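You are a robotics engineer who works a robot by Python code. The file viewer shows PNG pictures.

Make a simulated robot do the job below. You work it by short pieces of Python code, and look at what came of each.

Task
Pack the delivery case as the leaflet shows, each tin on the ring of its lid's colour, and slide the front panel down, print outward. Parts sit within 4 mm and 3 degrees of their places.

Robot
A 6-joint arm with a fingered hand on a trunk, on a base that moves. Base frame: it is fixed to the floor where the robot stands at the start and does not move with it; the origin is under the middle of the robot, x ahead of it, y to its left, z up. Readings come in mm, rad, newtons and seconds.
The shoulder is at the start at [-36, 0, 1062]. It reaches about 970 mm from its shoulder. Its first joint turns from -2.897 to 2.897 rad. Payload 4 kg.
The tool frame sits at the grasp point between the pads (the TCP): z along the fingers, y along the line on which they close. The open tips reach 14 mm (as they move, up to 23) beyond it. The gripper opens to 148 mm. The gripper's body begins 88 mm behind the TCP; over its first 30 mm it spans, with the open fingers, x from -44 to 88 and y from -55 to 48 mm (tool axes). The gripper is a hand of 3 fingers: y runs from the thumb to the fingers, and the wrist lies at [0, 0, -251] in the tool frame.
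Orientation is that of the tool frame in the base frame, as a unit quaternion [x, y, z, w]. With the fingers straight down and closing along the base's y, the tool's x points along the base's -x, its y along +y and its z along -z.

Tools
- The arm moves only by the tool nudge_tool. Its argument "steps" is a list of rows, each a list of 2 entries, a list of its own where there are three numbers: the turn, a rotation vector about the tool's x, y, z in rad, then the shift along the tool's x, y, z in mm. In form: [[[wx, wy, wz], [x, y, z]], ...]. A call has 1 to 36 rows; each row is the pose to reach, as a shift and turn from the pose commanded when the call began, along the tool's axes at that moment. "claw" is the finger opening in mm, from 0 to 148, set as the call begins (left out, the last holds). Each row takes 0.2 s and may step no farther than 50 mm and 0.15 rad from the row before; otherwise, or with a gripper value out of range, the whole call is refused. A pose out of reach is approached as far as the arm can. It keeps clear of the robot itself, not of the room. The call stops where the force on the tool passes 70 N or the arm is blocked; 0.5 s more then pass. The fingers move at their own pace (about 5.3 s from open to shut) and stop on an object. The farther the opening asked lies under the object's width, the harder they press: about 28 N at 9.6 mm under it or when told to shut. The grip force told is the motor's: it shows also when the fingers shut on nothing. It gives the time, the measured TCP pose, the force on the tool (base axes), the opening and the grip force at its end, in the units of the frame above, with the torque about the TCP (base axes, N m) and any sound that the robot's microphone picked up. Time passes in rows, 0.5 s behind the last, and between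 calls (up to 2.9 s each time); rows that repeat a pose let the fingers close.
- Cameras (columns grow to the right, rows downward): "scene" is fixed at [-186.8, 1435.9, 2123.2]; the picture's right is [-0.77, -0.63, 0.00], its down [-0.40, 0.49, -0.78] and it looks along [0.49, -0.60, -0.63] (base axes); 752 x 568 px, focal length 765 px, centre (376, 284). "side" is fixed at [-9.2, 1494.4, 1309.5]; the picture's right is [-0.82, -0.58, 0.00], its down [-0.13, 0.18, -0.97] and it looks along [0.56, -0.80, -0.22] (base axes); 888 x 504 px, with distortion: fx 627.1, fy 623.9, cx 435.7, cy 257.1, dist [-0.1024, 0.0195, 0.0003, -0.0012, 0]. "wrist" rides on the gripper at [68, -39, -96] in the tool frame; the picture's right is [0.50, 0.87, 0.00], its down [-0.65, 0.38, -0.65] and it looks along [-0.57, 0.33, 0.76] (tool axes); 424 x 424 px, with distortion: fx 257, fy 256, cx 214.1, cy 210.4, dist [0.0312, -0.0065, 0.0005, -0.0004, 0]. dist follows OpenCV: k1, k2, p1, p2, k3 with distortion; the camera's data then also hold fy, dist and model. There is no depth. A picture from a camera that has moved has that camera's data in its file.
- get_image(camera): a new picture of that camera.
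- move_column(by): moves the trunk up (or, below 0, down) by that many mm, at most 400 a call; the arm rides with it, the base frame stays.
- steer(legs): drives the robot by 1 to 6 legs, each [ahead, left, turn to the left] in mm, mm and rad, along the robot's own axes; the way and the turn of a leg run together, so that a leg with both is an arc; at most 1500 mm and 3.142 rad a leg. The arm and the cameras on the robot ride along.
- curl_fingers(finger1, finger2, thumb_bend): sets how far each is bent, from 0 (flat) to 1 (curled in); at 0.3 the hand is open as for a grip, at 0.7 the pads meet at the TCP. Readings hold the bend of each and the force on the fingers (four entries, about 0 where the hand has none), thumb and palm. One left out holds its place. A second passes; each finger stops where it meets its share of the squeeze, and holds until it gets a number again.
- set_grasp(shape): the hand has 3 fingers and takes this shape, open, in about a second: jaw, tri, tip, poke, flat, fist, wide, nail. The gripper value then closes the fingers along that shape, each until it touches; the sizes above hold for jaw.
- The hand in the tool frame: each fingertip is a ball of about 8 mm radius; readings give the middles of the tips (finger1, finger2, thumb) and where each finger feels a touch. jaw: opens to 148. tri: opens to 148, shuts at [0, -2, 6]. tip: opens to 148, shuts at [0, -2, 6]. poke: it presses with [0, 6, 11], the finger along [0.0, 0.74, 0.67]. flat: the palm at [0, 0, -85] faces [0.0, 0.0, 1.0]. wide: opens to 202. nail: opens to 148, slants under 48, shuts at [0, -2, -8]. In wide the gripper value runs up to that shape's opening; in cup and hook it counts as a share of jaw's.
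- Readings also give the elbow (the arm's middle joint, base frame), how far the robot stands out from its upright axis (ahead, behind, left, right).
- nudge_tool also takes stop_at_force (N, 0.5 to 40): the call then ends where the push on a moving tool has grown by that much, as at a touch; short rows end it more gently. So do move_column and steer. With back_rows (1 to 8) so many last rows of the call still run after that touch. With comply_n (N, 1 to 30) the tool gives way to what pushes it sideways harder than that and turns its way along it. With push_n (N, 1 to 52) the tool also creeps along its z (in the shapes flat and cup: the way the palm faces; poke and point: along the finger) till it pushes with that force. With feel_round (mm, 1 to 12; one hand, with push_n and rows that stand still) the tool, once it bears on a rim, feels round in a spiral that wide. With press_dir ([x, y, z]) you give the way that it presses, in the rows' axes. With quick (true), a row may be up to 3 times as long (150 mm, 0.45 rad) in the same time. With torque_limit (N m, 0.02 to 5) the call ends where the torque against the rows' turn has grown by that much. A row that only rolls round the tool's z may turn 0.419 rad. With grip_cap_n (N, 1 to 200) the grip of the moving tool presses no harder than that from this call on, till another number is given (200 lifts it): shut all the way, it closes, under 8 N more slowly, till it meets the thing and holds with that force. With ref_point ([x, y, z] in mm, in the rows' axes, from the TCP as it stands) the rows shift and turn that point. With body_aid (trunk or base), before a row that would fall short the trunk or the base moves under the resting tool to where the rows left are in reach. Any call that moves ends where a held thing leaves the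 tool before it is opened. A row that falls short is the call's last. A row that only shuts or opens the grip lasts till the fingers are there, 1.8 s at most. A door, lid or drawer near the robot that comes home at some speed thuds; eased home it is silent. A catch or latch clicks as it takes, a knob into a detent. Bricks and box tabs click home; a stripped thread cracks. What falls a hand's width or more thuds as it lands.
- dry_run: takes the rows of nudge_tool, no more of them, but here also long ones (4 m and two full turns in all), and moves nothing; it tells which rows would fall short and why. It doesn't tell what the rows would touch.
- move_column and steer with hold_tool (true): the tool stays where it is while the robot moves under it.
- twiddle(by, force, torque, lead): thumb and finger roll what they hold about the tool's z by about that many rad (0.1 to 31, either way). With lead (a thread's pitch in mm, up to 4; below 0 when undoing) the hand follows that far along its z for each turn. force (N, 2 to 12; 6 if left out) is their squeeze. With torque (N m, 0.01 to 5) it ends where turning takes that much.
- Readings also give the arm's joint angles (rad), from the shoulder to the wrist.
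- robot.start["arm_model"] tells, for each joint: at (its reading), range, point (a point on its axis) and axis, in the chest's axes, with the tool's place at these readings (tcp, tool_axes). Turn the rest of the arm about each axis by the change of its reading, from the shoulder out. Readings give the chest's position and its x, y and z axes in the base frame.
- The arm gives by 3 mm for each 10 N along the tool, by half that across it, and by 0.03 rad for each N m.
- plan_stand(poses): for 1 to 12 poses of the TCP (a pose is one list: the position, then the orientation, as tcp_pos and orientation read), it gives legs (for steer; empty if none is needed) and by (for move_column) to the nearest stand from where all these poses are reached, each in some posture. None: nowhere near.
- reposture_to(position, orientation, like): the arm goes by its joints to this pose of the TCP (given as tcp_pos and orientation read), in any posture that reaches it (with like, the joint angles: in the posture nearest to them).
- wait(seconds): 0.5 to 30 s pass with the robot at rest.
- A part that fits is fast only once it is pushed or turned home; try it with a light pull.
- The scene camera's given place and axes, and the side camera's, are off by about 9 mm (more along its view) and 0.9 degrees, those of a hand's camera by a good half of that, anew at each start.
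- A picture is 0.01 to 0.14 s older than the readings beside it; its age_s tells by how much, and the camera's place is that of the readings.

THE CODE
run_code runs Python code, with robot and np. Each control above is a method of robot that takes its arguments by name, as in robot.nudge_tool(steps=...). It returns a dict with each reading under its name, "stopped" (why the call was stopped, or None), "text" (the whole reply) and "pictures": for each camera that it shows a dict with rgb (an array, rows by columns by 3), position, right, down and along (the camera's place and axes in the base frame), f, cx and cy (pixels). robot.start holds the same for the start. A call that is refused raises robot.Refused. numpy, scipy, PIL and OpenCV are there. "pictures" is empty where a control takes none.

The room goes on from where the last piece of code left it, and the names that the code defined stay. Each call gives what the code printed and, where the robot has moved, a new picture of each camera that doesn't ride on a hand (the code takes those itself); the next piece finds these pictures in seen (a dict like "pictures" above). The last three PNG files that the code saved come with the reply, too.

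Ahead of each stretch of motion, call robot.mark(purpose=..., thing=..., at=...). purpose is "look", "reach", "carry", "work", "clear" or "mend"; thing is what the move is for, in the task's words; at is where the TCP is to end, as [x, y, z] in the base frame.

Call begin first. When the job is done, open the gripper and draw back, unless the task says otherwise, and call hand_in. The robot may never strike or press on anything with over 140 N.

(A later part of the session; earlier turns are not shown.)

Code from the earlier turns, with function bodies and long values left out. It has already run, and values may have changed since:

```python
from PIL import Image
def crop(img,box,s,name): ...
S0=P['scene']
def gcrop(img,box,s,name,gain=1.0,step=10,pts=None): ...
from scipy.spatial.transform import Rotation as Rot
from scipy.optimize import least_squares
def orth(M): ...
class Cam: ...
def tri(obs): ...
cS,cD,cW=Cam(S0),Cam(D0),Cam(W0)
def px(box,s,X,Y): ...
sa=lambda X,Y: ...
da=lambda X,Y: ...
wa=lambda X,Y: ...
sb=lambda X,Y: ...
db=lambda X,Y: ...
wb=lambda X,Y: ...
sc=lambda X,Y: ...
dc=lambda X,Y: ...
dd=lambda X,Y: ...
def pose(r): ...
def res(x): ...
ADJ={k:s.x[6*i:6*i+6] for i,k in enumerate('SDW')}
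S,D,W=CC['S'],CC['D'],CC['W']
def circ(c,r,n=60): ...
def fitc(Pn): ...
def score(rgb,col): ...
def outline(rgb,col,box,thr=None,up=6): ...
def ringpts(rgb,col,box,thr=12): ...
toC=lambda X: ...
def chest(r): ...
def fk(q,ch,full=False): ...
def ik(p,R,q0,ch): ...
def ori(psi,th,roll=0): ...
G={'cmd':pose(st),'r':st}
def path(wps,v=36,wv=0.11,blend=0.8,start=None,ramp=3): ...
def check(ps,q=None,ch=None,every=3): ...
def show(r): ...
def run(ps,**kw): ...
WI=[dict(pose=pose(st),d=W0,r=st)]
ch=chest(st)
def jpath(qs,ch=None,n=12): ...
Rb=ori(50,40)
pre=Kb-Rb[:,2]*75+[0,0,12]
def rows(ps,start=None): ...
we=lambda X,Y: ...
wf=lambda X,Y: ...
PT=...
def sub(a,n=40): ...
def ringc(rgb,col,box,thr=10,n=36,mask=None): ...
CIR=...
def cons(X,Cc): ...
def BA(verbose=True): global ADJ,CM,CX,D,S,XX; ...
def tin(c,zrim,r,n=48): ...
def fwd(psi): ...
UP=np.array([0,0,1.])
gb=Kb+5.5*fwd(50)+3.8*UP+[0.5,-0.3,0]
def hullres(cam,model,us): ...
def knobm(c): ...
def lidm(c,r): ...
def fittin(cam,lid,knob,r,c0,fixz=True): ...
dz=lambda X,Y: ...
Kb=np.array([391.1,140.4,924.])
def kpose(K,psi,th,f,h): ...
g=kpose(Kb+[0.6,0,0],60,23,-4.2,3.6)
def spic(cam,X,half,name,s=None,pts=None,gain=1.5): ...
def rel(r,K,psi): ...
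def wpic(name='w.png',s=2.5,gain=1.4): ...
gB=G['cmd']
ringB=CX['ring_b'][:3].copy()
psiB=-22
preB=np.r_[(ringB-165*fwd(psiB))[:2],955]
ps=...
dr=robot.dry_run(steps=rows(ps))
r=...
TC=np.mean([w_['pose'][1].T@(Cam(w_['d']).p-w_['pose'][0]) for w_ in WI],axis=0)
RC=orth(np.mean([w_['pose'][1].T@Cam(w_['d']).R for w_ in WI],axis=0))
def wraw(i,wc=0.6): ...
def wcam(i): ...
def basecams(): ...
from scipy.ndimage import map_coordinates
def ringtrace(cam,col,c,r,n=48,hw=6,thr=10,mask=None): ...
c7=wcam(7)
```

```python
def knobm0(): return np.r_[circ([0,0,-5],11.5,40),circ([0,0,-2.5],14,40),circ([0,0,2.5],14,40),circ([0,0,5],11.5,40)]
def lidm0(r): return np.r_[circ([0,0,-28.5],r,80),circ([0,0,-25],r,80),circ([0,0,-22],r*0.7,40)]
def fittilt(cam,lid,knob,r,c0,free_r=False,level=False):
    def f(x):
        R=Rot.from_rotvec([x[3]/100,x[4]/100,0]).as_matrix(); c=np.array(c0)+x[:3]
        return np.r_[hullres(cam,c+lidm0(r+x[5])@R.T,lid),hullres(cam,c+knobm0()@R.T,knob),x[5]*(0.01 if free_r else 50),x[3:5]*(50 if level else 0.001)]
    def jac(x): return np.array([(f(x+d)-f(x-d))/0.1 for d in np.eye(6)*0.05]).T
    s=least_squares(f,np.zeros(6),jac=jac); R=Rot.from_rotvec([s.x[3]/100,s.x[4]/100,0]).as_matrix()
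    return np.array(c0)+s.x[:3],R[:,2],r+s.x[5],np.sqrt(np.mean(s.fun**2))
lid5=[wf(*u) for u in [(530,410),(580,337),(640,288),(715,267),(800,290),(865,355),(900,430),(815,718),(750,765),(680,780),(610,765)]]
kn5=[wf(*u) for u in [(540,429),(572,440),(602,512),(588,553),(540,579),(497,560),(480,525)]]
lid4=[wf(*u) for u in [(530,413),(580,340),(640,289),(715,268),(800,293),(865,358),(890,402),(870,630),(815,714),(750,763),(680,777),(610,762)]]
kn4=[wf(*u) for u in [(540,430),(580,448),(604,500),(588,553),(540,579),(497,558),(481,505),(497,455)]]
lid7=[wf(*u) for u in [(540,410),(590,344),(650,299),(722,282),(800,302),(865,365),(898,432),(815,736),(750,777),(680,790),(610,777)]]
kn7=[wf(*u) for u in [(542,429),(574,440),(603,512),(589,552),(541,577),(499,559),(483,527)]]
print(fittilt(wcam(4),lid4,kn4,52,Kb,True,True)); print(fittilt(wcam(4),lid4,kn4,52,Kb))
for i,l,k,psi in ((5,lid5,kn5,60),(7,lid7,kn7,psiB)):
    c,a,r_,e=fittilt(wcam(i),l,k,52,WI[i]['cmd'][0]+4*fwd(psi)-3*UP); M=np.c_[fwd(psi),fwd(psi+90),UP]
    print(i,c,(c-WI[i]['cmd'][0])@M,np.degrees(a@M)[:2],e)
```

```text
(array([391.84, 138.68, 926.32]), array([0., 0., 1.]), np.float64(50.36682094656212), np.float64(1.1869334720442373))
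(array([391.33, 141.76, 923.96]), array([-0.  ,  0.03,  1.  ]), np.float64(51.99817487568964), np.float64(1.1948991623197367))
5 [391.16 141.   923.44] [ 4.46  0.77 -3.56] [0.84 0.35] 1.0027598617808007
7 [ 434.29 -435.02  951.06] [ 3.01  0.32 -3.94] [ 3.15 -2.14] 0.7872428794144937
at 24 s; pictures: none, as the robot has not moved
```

```python
ringB=CX['ring_b'][:3].copy()
RB=Rot.from_rotvec(fwd(psiB)*np.radians(-2)).as_matrix()@ori(psiB,20.5)
tB=np.r_[(ringB-3.2*fwd(psiB)-0.1*fwd(psiB+90))[:2],936.0]
robot.mark(purpose='carry',thing='blue tin',at=tB.tolist())
ps=path([(tB+[0,0,12]-8*fwd(psiB),RB),(tB+[0,0,4],RB)],v=20,blend=0.4); check(ps,every=5)
r=run(ps)
r=run([(tB+[0,0,z],RB) for z in (3,2,1,0,-0.7,-1.4)],stop_at_force=3); wpic()
```

```text
0 [ 434. -435.  955.] [0.94 0.51 0.   2.08 2.39 0.89 0.45] e0.0 dq0.01 elb [ 143. -175. 1344.] wr [ 220. -349. 1053.]
5 [ 508. -465.  951.] [0.86 0.62 0.   1.83 2.44 0.78 0.48] e0.0 dq0.06 elb [ 174. -188. 1312.] wr [ 292. -376. 1044.]
10 [ 579. -494.  942.] [0.79 0.76 0.   1.56 2.44 0.66 0.53] e0.0 dq0.03 elb [ 205. -204. 1268.] wr [ 362. -403. 1030.]
11 [ 581. -494.  940.] [0.79 0.77 0.   1.55 2.44 0.66 0.53] e0.0 dq0.01 elb [ 206. -205. 1266.] wr [ 364. -404. 1028.]
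t 27.2 stop None | tcp [ 579.5 -494.   940.2] err [-1.37  0.38  0.2 ] [-0.09 -0.02 -0.08]
  F [0.5, 0.8, -3.5] T [0.04, 0.01, -0.02] gap 16.7 grip 7.2 ff [5.4, 5.7, 0.0, 0.0, 4.9, 0.0] bend [0.65, 0.65, 0.67]
  tips [[15.8, 9.5, 6.3], [-15.5, 8.7, 4.8], [-0.2, -11.6, 6.0]] q [0.791, 0.771, 0.0, 1.546, 2.445, 0.656, 0.532] base [-3.3, -1.6, -0.004]
   {'touch': [[12.0, 4.1, 5.7], [-10.8, 4.7, 5.5], [0.5, -6.6, 7.1]], "joints allow a turn about the tool's z of": [2.443, -3.491]}
t: 29.2
tcp_pos: [579.6, -494.0, 936.5]
orientation: [-0.467, 0.675, -0.481, 0.306]
wrist_force: [-1.0, 0.5, -3.0]
wrist_torque: [0.04, -0.03, -0.02]
finger_gap: 16.8
finger_force: 7.6
shape: jaw
bend: [0.65, 0.65, 0.67]
finger forces: [5.1, 5.7, 0.1, 0.0, 5.8, 0.0]
fingertips: [[16.3, 9.3, 4.2], [-15.5, 8.7, 4.8], [0.0, -11.8, 5.2]]
touch: [[11.5, 5.3, 5.3], [-11.7, 3.7, 3.4], [0.3, -6.6, 7.2]]
joint angles: [0.789, 0.778, 0.0, 1.545, 2.452, 0.661, 0.524]
elbow: [207.7, -207.2, 1262.3]
joints allow a turn about the tool's z of: [2.443, -3.491]
trunk travel left (down, up): [-214.0, 103.0]
robot x, y, heading: [-3.3, -1.6, -0.004]
stands out: [602.0, 305.0, 357.0, 544.0]
chest position: [-65.2, -0.7, 1067.1]
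chest axes: [[0.9848, 0.0, -0.1736], [0.0, 1.0, 0.0001], [0.1736, -0.0001, 0.9848]]
stopped in row 6: the force on the tool changed by as much as was asked; the commanded pose now lies on the row's line, as far along as the tool got
t 29.2 stop stopped in row 6: the force on the tool changed by as much as was asked; the commanded pose now lies on the row's line, as far along as the tool got | tcp [ 579.6 -494.   936.5] err [0. 0. 0.] [0. 0. 0.]
  F [-1.0, 0.5, -3.0] T [0.04, -0.03, -0.02] gap 16.8 grip 7.6 ff [5.1, 5.7, 0.1, 0.0, 5.8, 0.0] bend [0.65, 0.65, 0.67]
  tips [[16.3, 9.3, 4.2], [-15.5, 8.7, 4.8], [0.0, -11.8, 5.2]] q [0.789, 0.778, 0.0, 1.545, 2.452, 0.661, 0.524] base [-3.3, -1.6, -0.004]
   {'touch': [[11.5, 5.3, 5.3], [-11.7, 3.7, 3.4], [0.3, -6.6, 7.2]], "joints allow a turn about the tool's z of": [2.443, -3.491], 'stopped in row 6': "the force on the tool changed by as much as was asked; the commanded pose now lies on the row's line, as far along as the tool got"}
wrist pic 8
at 29 s; pictures: scene, side, w.png
```

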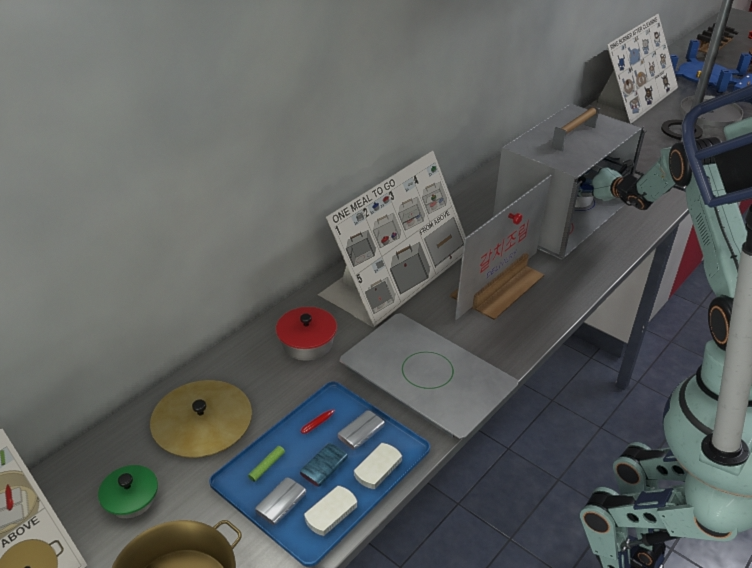

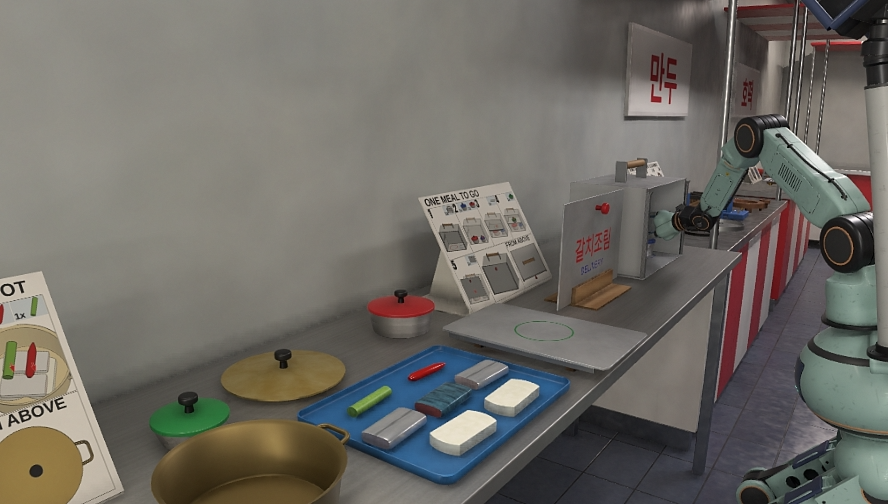

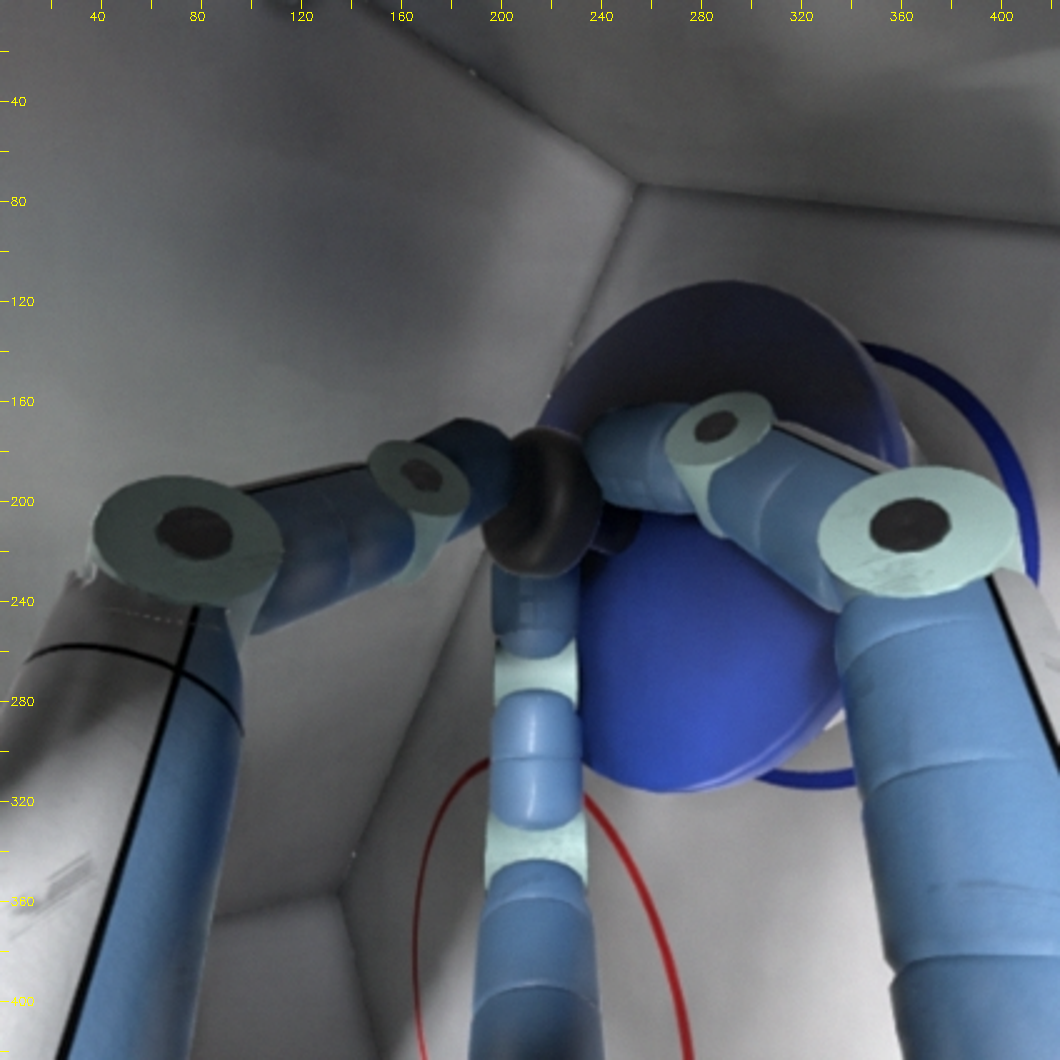

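```python
G['cmd']=(np.r_[tB[:2],936.5],RB); WI[8]['cmd']=G['cmd']
c8=wcam(8)
ub=ringtrace(c8,'b',CX['ring_b'][:3],CX['ring_b'][3],n=90,hw=8,mask=lambda u:u[0]>355 and u[1]<190 or (u[1]>309 and 310<u[0]<338))
ur=ringtrace(c8,'r',CX['ring_r'][:3],CX['ring_r'][3],hw=8)
print(len(ub),fitc(c8.onz(ub,858.7)),len(ur),fitc(c8.onz(ur,858.7)))
lid8=[wf(*u) for u in [(543,408),(590,346),(650,299),(725,281),(800,299),(865,358),(899,430),(818,735),(750,779),(680,792),(610,779)]]
kn8=[wf(*u) for u in [(542,427),(574,438),(603,512),(589,552),(541,577),(499,559),(483,527)]]
c,a,r_,e=fittilt(c8,lid8,kn8,52,np.r_[ringB[:2],932.5]); print(c,np.degrees(a[:2]),e,'base',c-74*a)
gcrop(c8.rgb,(150,90,424,424),3,'a.png',1.6,pts=np.r_[c8.proj(circ(ringB,53.7)),c8.proj(circ(CX['ring_r'][:3],72.7)),c8.proj(circ(np.r_[ringB[:2],906],52))])
```

```text
15 (array([ 584.51, -495.47]), np.float64(53.876563047115646), np.float64(0.03215314174292407)) 21 (array([ 589.68, -325.73]), np.float64(72.88799807071524), np.float64(0.08407624295687964))
[ 583.85 -496.08  933.37] [ 0.98 -0.54] 0.729308319443649 base [ 582.58 -495.38  859.38]
at 29 s; pictures: a.png
```

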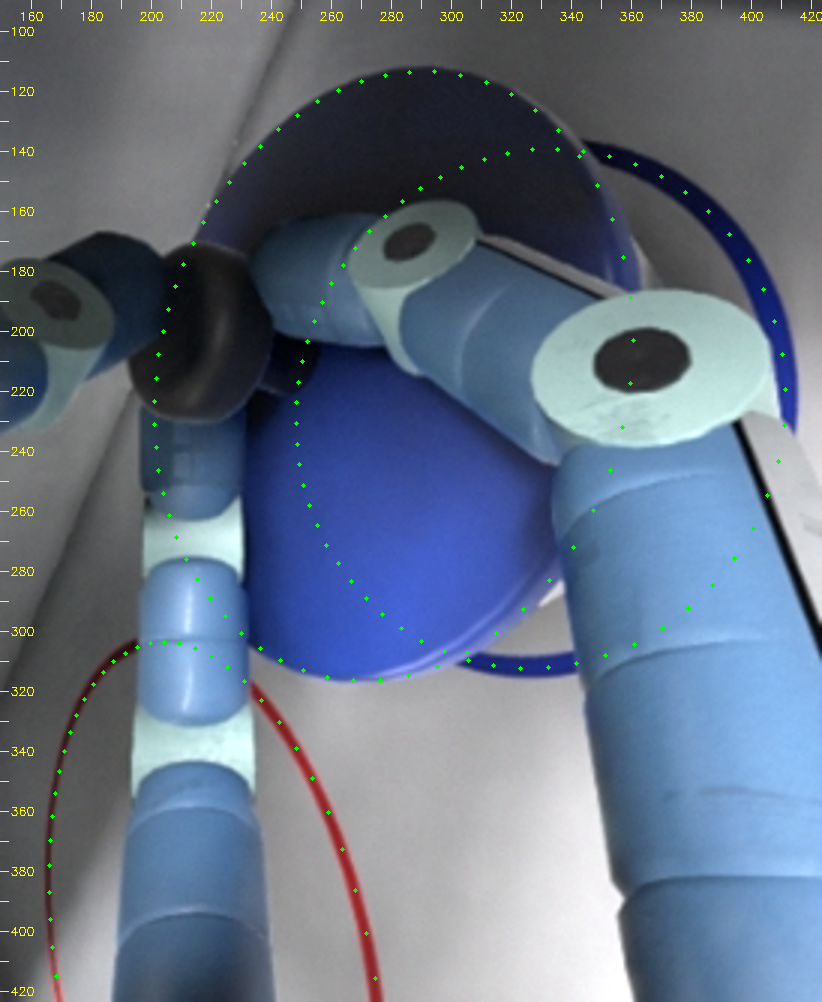

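```python
c=G['cmd']; c=(c[0]+[1.1,0.1,-0.7],c[1])
r=run([c])
outB=np.array([415,-425,975.])
robot.mark(purpose='clear',thing='blue tin',at=outB.tolist())
ps=[c]+path([(c[0]+[0,0,3]-3*fwd(psiB),RB),(c[0]+[0,0,14]-35*fwd(psiB),RB),(outB,ori(-15,23))],v=26,blend=0.15,ramp=4)
r=run(ps,claw=40); wpic()
spic('scene',np.r_[ringB[:2],880],40,'a.png',pts=np.r_[tin(ringB,905.8,52),circ(ringB,38,24)]);
```

```text
t 29.7 stop None | tcp [ 582.2 -492.9  936.5] err [0.23 1.38 0.7 ] [-0.09 -0.02 -0.08]
  F [-0.6, -0.2, -1.0] T [0.01, -0.03, -0.07] gap 17.3 grip 7.0 ff [5.1, 5.6, 0.0, 0.0, 6.5, 0.0] bend [0.65, 0.65, 0.67]
  tips [[16.3, 9.3, 4.2], [-15.5, 8.7, 4.8], [0.0, -11.8, 5.2]] q [0.785, 0.778, 0.0, 1.545, 2.457, 0.66, 0.52] base [-3.3, -1.6, -0.004]
   {'touch': [[12.5, 4.6, 4.8], [-11.8, 4.1, 4.1], [-0.1, -7.6, 7.5]], "joints allow a turn about the tool's z of": [2.443, -3.491]}
t 33.2 stop None | tcp [ 415.5 -423.2  973.4] err [ 0.5  1.8 -1.6] [-0.03  0.17 -0.24]
  F [0.4, 1.5, -0.5] T [0.0, 0.01, 0.01] gap 41.7 grip 0.1 ff [0.0, 0.1, 0.1, 0.0, 0.0, 0.1] bend [0.59, 0.59, 0.58]
  tips [[24.7, 13.9, 6.2], [-23.4, 13.8, 6.2], [-0.5, -27.8, 5.1]] q [1.019, 0.471, 0.0, 2.086, 2.162, 0.953, 0.536] base [-3.3, -1.6, -0.004]
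   {"joints allow a turn about the tool's z of": [2.443, -3.491]}
wrist pic 9
a.png scene box (537, 154) s 12
at 33 s; pictures: scene, side, w.png, a.png
```

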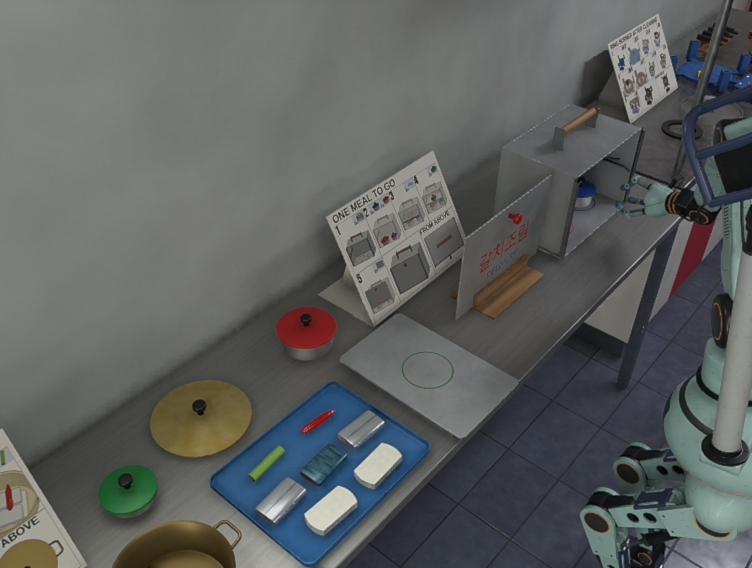

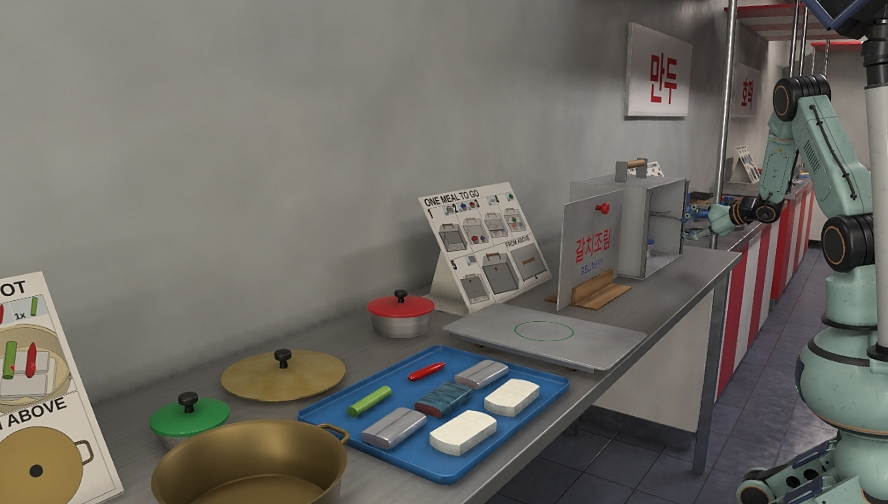

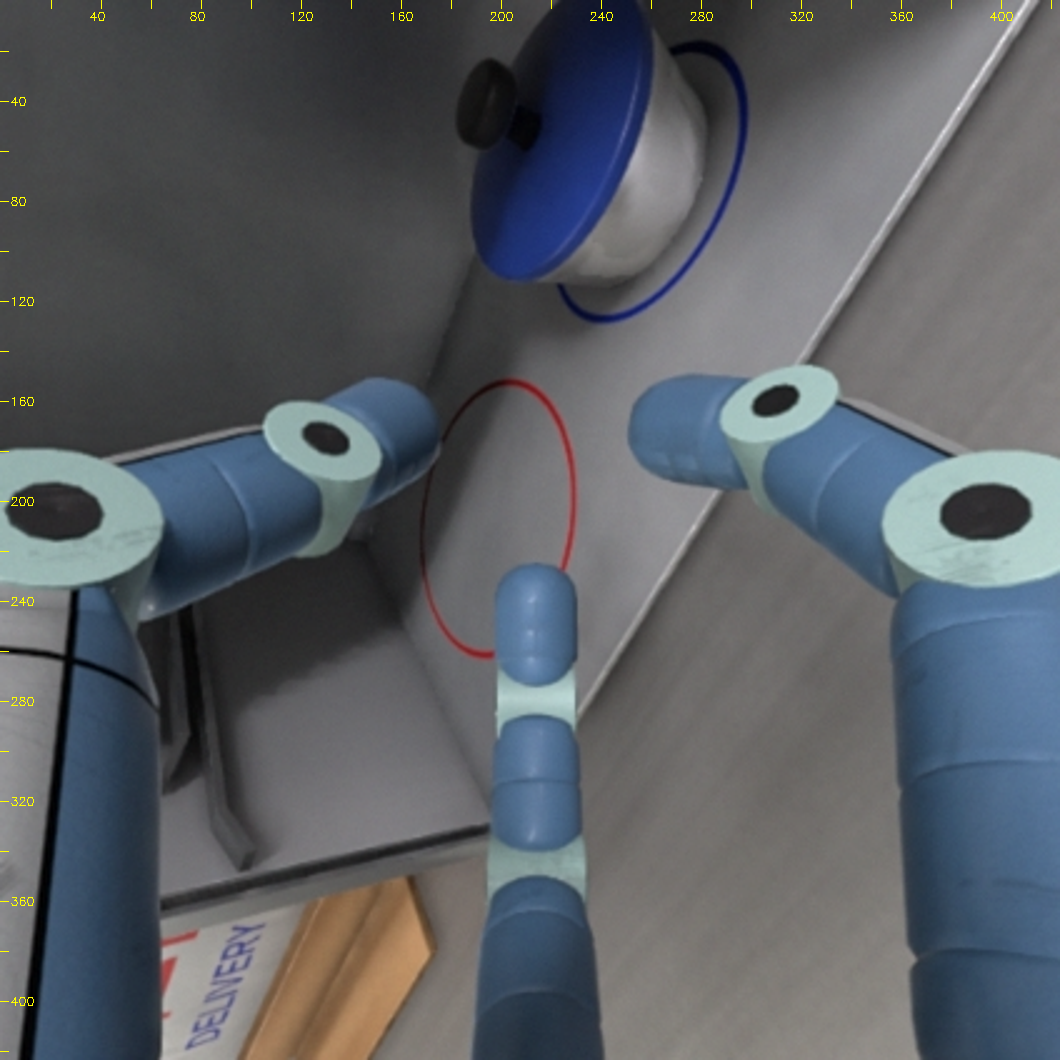

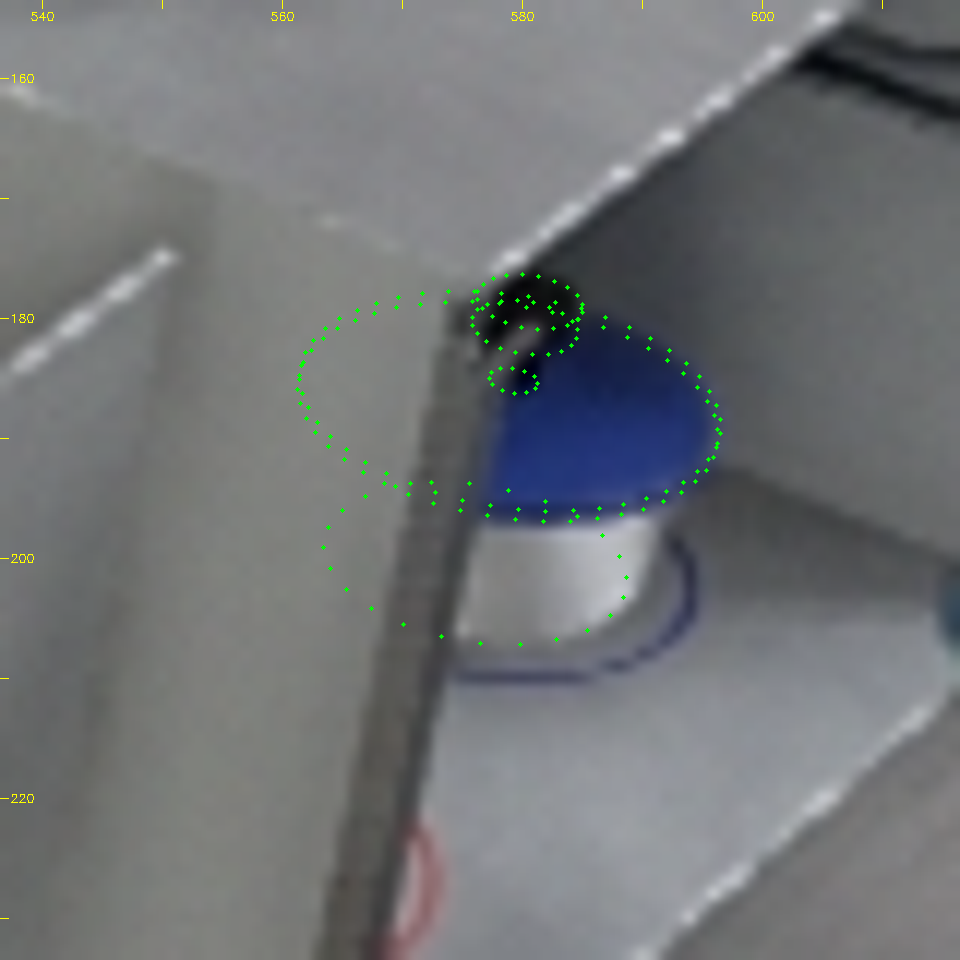

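```python
c9=wcam(9)
ub=ringtrace(c9,'b',CX['ring_b'][:3],CX['ring_b'][3],n=60,hw=6); ur=ringtrace(c9,'r',CX['ring_r'][:3],CX['ring_r'][3],hw=6)
print(len(ub),fitc(c9.onz(ub,858.7)),len(ur),fitc(c9.onz(ur,858.7)))
CIR['ring_b']['obs']['W9']=ub; CIR['ring_r']['obs']['W9']=ur
lid9=[wf(*u) for u in [(471,200),(482,255),(520,281),(570,254),(615,190),(645,100),(652,20),(545,25),(478,160)]]
kn9=[wf(*u) for u in [(495,58),(467,80),(456,120),(477,150),(502,134),(516,85)]]
print(fittilt(c9,lid9,kn9,52,np.r_[ringB[:2],932.5],level=True), fittin(c9,lid9,kn9,52,np.r_[ringB[:2],932.3]))
gcrop(c9.rgb,(170,0,320,140),7,'a.png',1.8,pts=c9.proj(np.r_[tin(ringB,905.8,52),circ(ringB,38,24),circ(ringB,53.7,24)]))
gcrop(c9.rgb,(50,220,210,400),6,'b.png',2.0)
Kr=np.array([785,489,931.5]); psiR=22
ch2=(ch[0]+[0,320,0],ch[1])
gR=kpose(Kr,psiR,23,-4.2,3.8); preR=(gR[0]-70*fwd(psiR)+35*UP,gR[1])
s0=(G['cmd'][0]+[0,320,0],G['cmd'][1])
ps=path([([440,230,985],ori(30,23)),([560,400,985],ori(28,23)),preR,gR],start=s0,v=42); check(ps,ch=ch2,every=2);
```

```text
32 (array([ 584.1 , -496.63]), np.float64(53.72210930694562), np.float64(0.0438558029730476)) 27 (array([ 589.11, -326.91]), np.float64(72.88012680026965), np.float64(0.08907776811327289))
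(array([ 583.68, -496.54,  933.07]), array([ 0., -0.,  1.]), np.float64(51.99926710795867), np.float64(0.8734161042346185)) (array([ 584.84, -496.56]), np.float64(1.0792230760551522))
0 [416. -98. 975.] [1.02 0.46 0.   2.09 2.14 0.96 0.54] e0.0 dq0.02 elb [ 123.  148. 1357.] wr [ 192.  -42. 1073.]
2 [420. -43. 977.] [0.99 0.42 0.   2.17 2.07 1.03 0.51] e0.0 dq0.05 elb [ 122.  163. 1365.] wr [ 190.  -16. 1075.]
4 [426.  40. 979.] [0.92 0.36 0.   2.26 1.97 1.09 0.47] e0.0 dq0.05 elb [ 123.  185. 1376.] wr [ 196.   22. 1077.]
6 [432. 123. 982.] [0.82 0.31 0.   2.32 1.89 1.13 0.44] e0.0 dq0.05 elb [ 125.  208. 1383.] wr [ 210.   61. 1080.]
8 [441. 206. 984.] [0.69 0.27 0.   2.36 1.85 1.14 0.42] e0.0 dq0.07 elb [ 130.  232. 1388.] wr [ 233.  104. 1082.]
10 [475. 279. 985.] [0.47 0.25 0.   2.36 1.99 1.05 0.41] e0.0 dq0.12 elb [ 140.  260. 1390.] wr [ 273.  165. 1083.]
12 [522. 347. 985.] [0.24 0.27 0.   2.3  2.22 0.92 0.38] e0.0 dq0.12 elb [ 155.  288. 1385.] wr [ 320.  236. 1083.]
14 [579. 404. 983.] [0.05 0.34 0.   2.15 2.42 0.78 0.35] e0.0 dq0.09 elb [ 180.  311. 1370.] wr [ 374.  298. 1081.]
16 [654. 437. 976.] [-0.05  0.47  0.    1.9   2.53  0.63  0.35] e0.0 dq0.13 elb [ 219.  329. 1339.] wr [ 444.  341. 1074.]
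18 [729. 466. 961.] [-0.11  0.64  0.    1.61  2.59  0.49  0.37] e0.0 dq0.15 elb [ 260.  347. 1293.] wr [ 515.  379. 1059.]
20 [775. 485. 938.] [-0.13  0.78  0.    1.38  2.55  0.41  0.43] e0.0 dq0.09 elb [ 289.  358. 1248.] wr [ 561.  399. 1036.]
21 [781. 487. 935.] [-0.14  0.8   0.    1.35  2.54  0.4   0.44] e0.0 dq0.03 elb [ 292.  359. 1242.] wr [ 567.  401. 1033.]
at 33 s; pictures: a.png, b.png
```

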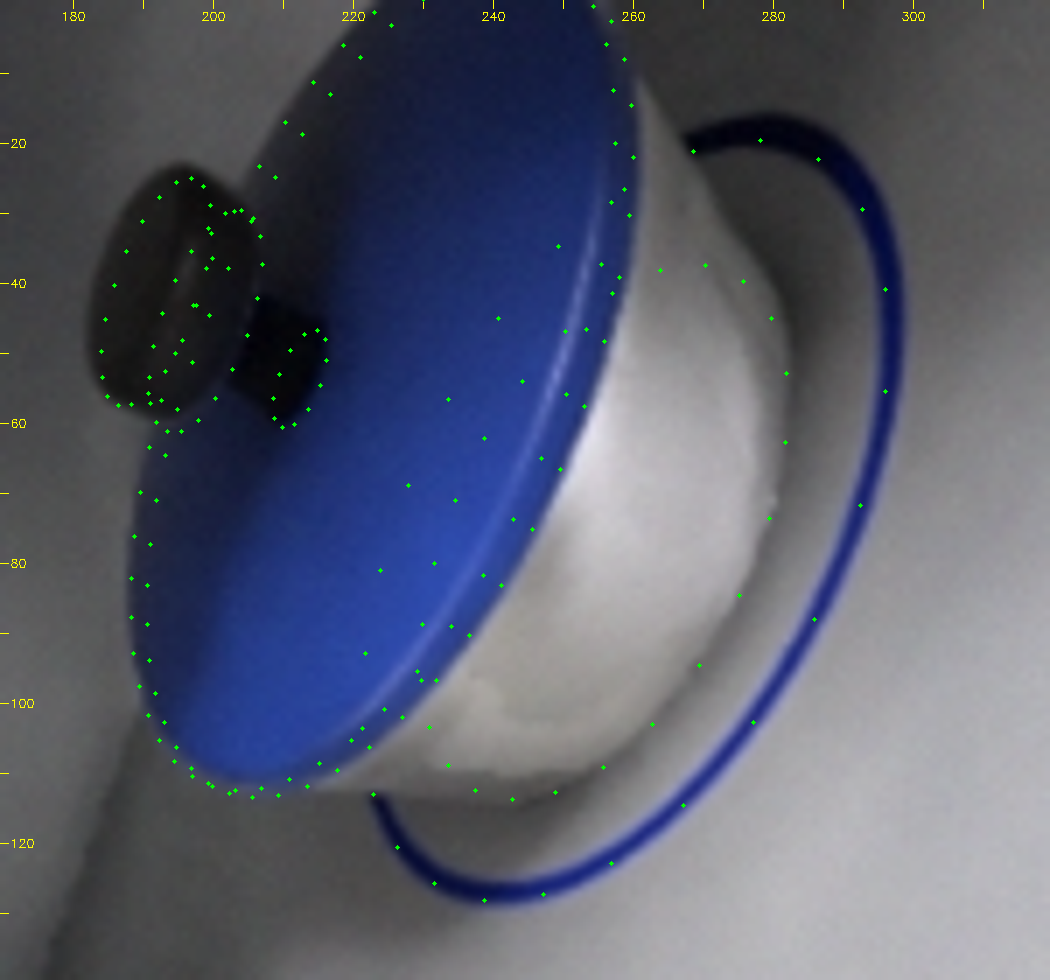

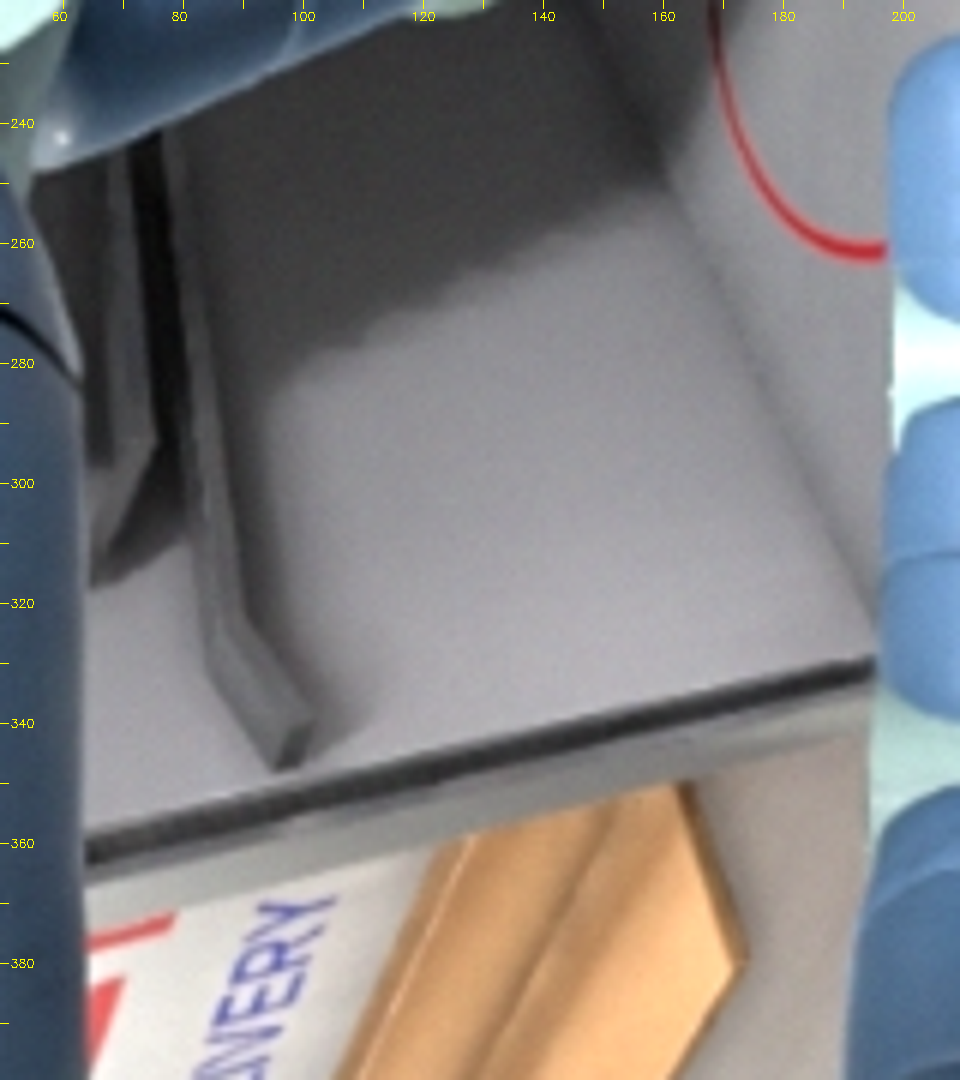

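```python
def steer_to(x,y,h=0.0,**kw):
    bx,by,bh=G['r']['robot x, y, heading']; d=Rot.from_rotvec([0,0,-bh]).apply([x-bx,y-by,0])
    r=robot.steer(legs=[[float(d[0]),float(d[1]),float(h-bh) if abs(h-bh)>0.02 else 0.0]],**kw); G['r']=r
    nx,ny,nh=r['robot x, y, heading']; Rz=Rot.from_rotvec([0,0,nh-bh]).as_matrix()
    G['cmd']=(Rz@(G['cmd'][0]-[bx,by,0])+[nx,ny,0],Rz@G['cmd'][1])
    if r['stopped']: print(r['text'])
    show(r); return r
robot.mark(purpose='reach',thing='red tin',at=gR[0].tolist())
r=steer_to(-3,320)
if not r['stopped']:
    ps=path([([440,230,985],ori(30,23)),([560,400,985],ori(28,23)),preR],v=42)
    dr=robot.dry_run(steps=rows(ps)); print(dr['text'])
    if 'every row' in dr['text']:
        r=run(ps); wpic()
```

```text
t 36.6 stop None | tcp [ 413.5 -110.8  973.5] err [-2.4  2.1 -1.5] [-0.03  0.17 -0.24]
  F [-0.1, -0.5, 0.1] T [0.0, 0.01, 0.01] gap 41.7 grip 0.1 ff [0.0, 0.1, 0.0, 0.1, 0.0, 0.0] bend [0.59, 0.59, 0.58]
  tips [[24.7, 13.9, 6.2], [-23.4, 13.8, 6.2], [-0.5, -27.8, 5.1]] q [1.021, 0.469, 0.0, 2.086, 2.161, 0.953, 0.538] base [-2.4, 310.5, -0.004]
every row is in reach
fingertips at the last pose, as now bent (base frame): [[724.0, 441.0, 953.0], [706.0, 486.0, 953.0], [730.0, 469.0, 992.0]]
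t 41.3 stop None | tcp [715.7 463.3 966.4] err [-0.5  2.1 -3.9] [-0.08 -0.05 -0.16]
  F [0.3, 0.2, -0.4] T [-0.01, -0.05, -0.02] gap 41.7 grip 0.0 ff [0.0, 0.0, 0.0, 0.0, 0.0, 0.0] bend [0.59, 0.59, 0.58]
  tips [[24.7, 13.9, 6.2], [-23.4, 13.8, 6.2], [-0.5, -27.8, 5.1]] q [-0.12, 0.6, 0.0, 1.662, 2.639, 0.499, 0.325] base [-2.4, 310.7, -0.004]
   {"joints allow a turn about the tool's z of": [2.618, -3.316]}
wrist pic 10
at 41 s; pictures: scene, side, w.png
```

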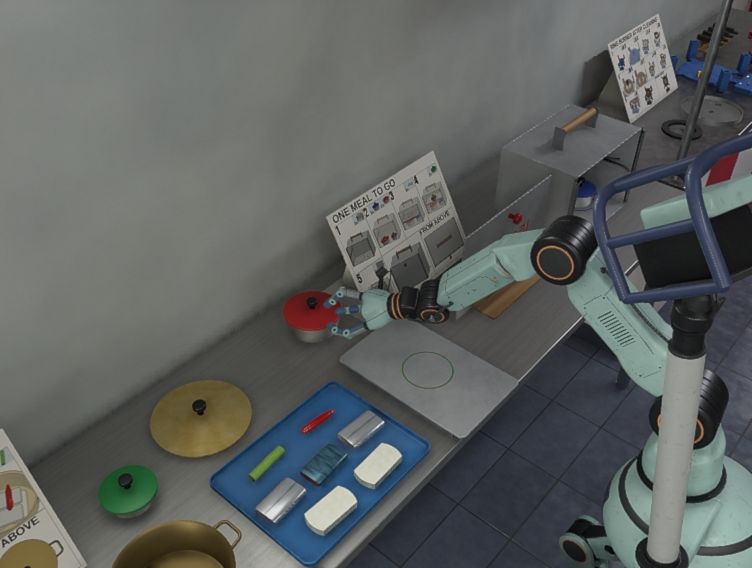

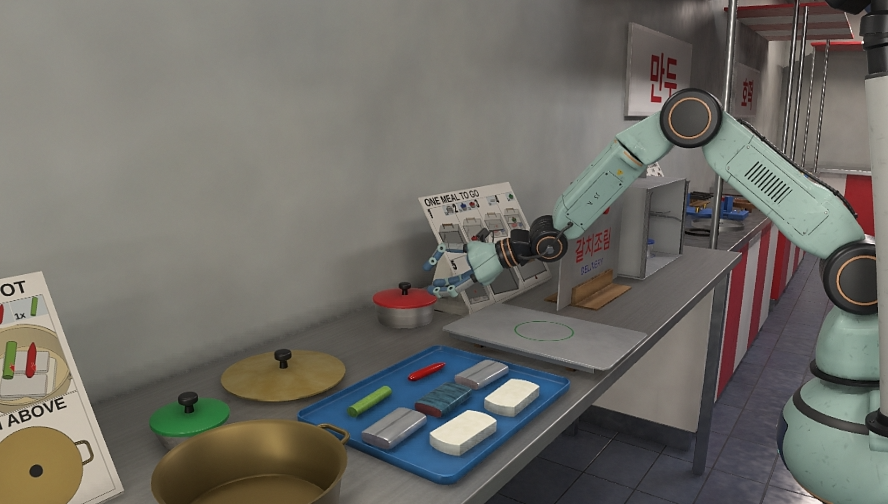

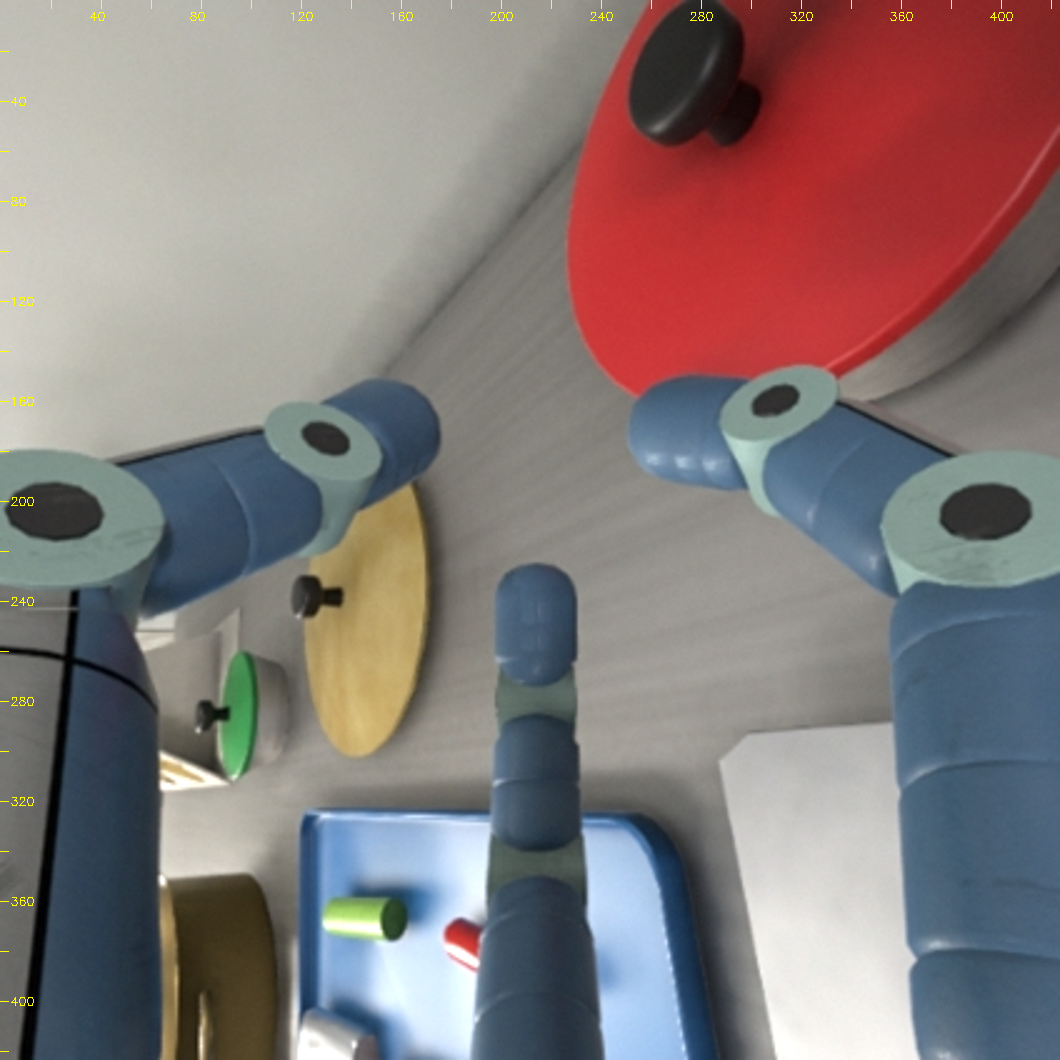

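```python
S2=seen['scene'];D2=seen['side']
print(G['r']['text'])
df=np.abs(S2['rgb'].astype(float)-S0['rgb']).max(2); Image.fromarray(np.clip(df*5,0,255).astype(np.uint8)).resize((1128,852)).save('a.png')
gcrop(S2['rgb'],(270,250,410,360),7,'b.png',1.5,pts=S.proj(pose(G['r'])[0]+np.array(G['r']['fingertips'])@pose(G['r'])[1].T))
gcrop(D2['rgb'],(360,230,500,340),7,'c.png',1.5,pts=D.proj(pose(G['r'])[0]+np.array(G['r']['fingertips'])@pose(G['r'])[1].T))
```

```text
t: 41.3
tcp_pos: [715.7, 463.3, 966.4]
orientation: [0.691, -0.467, 0.31, -0.457]
wrist_force: [0.3, 0.2, -0.4]
wrist_torque: [-0.01, -0.05, -0.02]
finger_gap: 41.7
finger_force: 0.0
shape: jaw
bend: [0.59, 0.59, 0.58]
finger forces: [0.0, 0.0, 0.0, 0.0, 0.0, 0.0]
fingertips: [[24.7, 13.9, 6.2], [-23.4, 13.8, 6.2], [-0.5, -27.8, 5.1]]
joint angles: [-0.12, 0.6, 0.0, 1.662, 2.639, 0.499, 0.325]
elbow: [250.1, 341.9, 1303.7]
joints allow a turn about the tool's z of: [2.618, -3.316]
trunk travel left (down, up): [-214.0, 103.0]
robot x, y, heading: [-2.4, 310.7, -0.004]
stands out: [744.0, 306.0, 357.0, 260.0]
chest position: [-66.2, 315.0, 1067.1]
chest axes: [[0.9848, 0.0, -0.1734], [0.0, 1.0, 0.0], [0.1734, 0.0, 0.9848]]
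at 41 s; pictures: a.png, b.png, c.png
```

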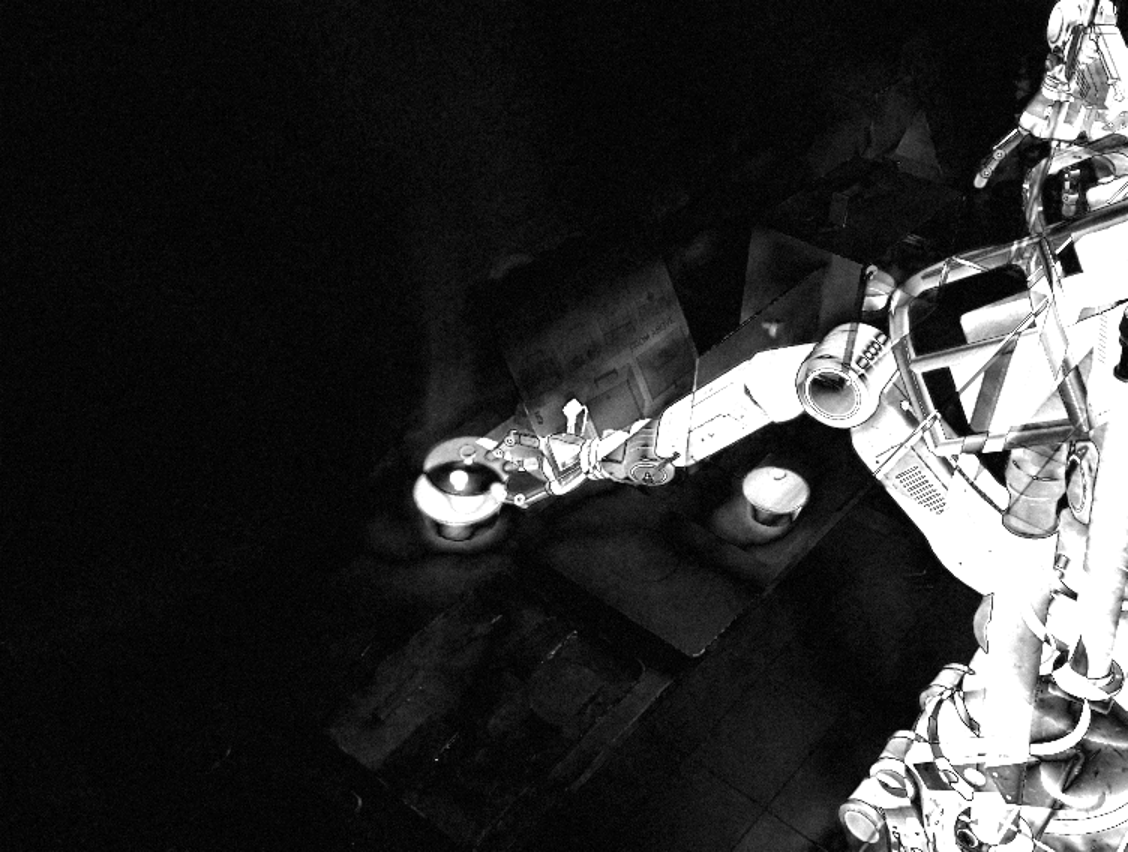

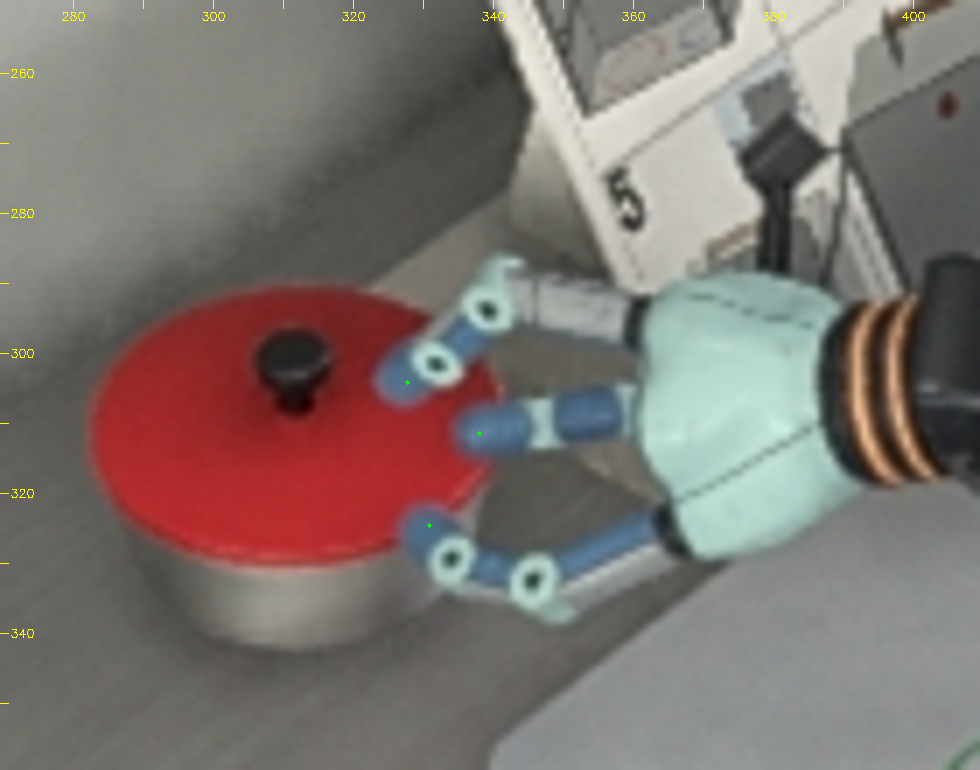

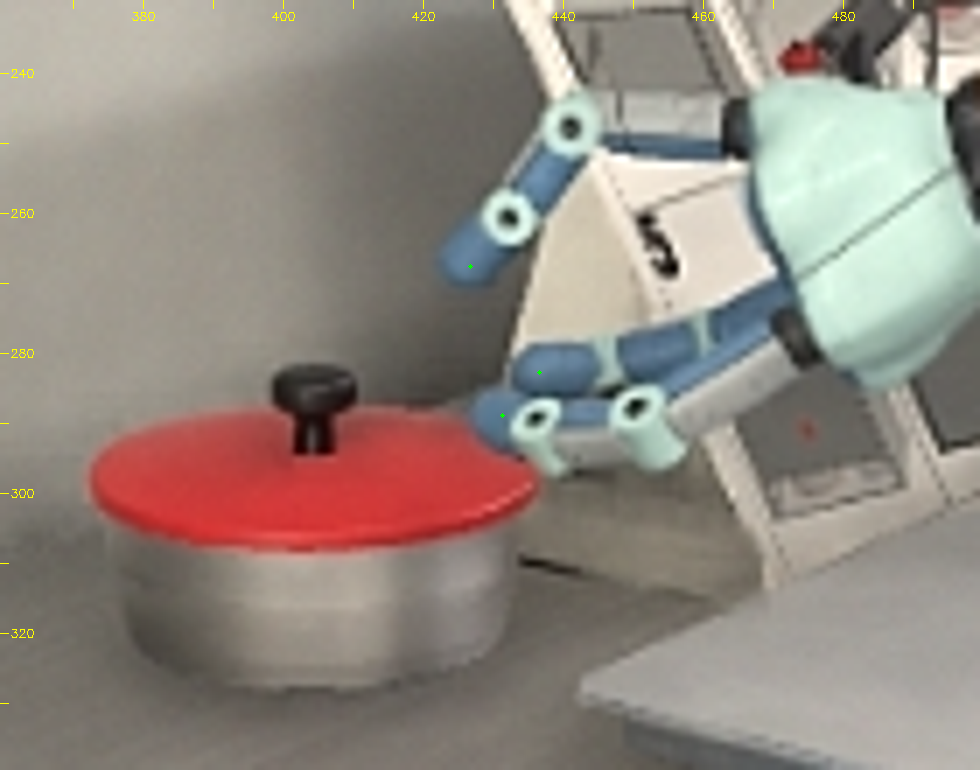

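```python
def sync(k=0.5):
    p,R=pose(G['r']); c=G['cmd']
    G['cmd']=(c[0]+k*(p-c[0]),Rot.from_rotvec(k*Rot.from_matrix(R@c[1].T).as_rotvec()).as_matrix()@c[1])
sync(0.8); WI[10]['cmd']=G['cmd']; c10=wcam(10)
sg=lambda X,Y:px((270,250),7,X,Y); dg=lambda X,Y:px((360,230),7,X,Y)
print(tri([(S,np.array(sg(293,359))),(D,np.array(dg(314,389))),(c10,np.array(wf(686,72)))]))
lid10=[wf(*u) for u in [(645,10),(600,95),(573,190),(568,270),(585,340),(620,385),(850,368),(930,314),(1000,240),(1050,175)]]
kn10=[wf(*u) for u in [(675,8),(640,55),(629,100),(645,136),(675,146),(705,130),(735,82),(745,40),(730,5)]]
print(fittilt(c10,lid10,kn10,72,[815,440,931],level=True))
oS=sub(outline(S2['rgb'],'r',(276,284,346,336)),30); oD=sub(outline(D2['rgb'],'r',(368,284,442,313)),30)
def fitmulti(views,r,c0):
    def f(x):
        c=np.array(c0)+x[:3]
        return np.concatenate([np.r_[hullres(cam,c+lidm0(r+x[3]),lid),hullres(cam,c+knobm0(),kn) if len(kn) else []] for cam,lid,kn in views])
    jac=lambda x:np.array([(f(x+d)-f(x-d))/0.1 for d in np.eye(4)*0.05]).T
    s=least_squares(f,np.zeros(4),jac=jac,loss='soft_l1'); return np.array(c0)+s.x[:3],r+s.x[3],np.sqrt(np.mean(s.fun**2))
Kr,rr_,e=fitmulti([(c10,lid10,kn10),(S,oS,[]),(D,oD,[])],72,[815,440,931]); print(Kr,rr_,e)
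print('green',tri([(S,np.array(PT['green_knob']['S'])),(D,np.array(PT['green_knob']['D'])),(c10,np.array(wf(202,716)))]))
print('shelf corner',c10.onz([wf(719,762),wf(748,733),wf(890,721),wf(776,1058)],880))
for psi in (5,10,15):
    g=kpose(Kr,psi,23,-4.2,3.8); q,e=ik(*g,G['r']['joint angles'],chest(G['r'])); print(psi,q,e,'cam',g[0]+g[1]@[76,-46,-114],'wr',g[0]-251*g[1][:,2])
```

```text
(array([818.54, 432.97, 929.59]), array([0.53, 0.42, 0.21]))
(array([816.55, 432.57, 931.15]), array([-0.,  0.,  1.]), np.float64(71.99892411618927), np.float64(0.6716987983043867))
[820.24 434.45 926.89] 73.45758220891656 1.018428423740417
green (array([ 744.14, 1032.94,  912.96]), array([0.19, 0.36, 0.74]))
shelf corner [[666.   504.34 880.  ]
 [672.76 492.56 880.  ]
 [671.93 454.19 880.  ]
 [597.35 506.5  880.  ]]
5 [-0.11  0.87  0.    1.19  2.86  0.24  0.26] 30.3718024685843 cam [ 736.05  350.79 1017.57] wr [ 585.89  413.94 1028.76]
10 [-0.11  0.86  0.    1.22  2.86  0.28  0.22] 8.591130497433694 cam [ 743.66  343.77 1017.57] wr [ 588.57  393.6  1028.76]
15 [-0.09  0.86  0.    1.22  2.64  0.32  0.4 ] 1.1490895980199728e-05 cam [ 751.85  337.44 1017.57] wr [ 593.01  373.56 1028.76]
at 41 s; pictures: none, as the robot has not moved
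```

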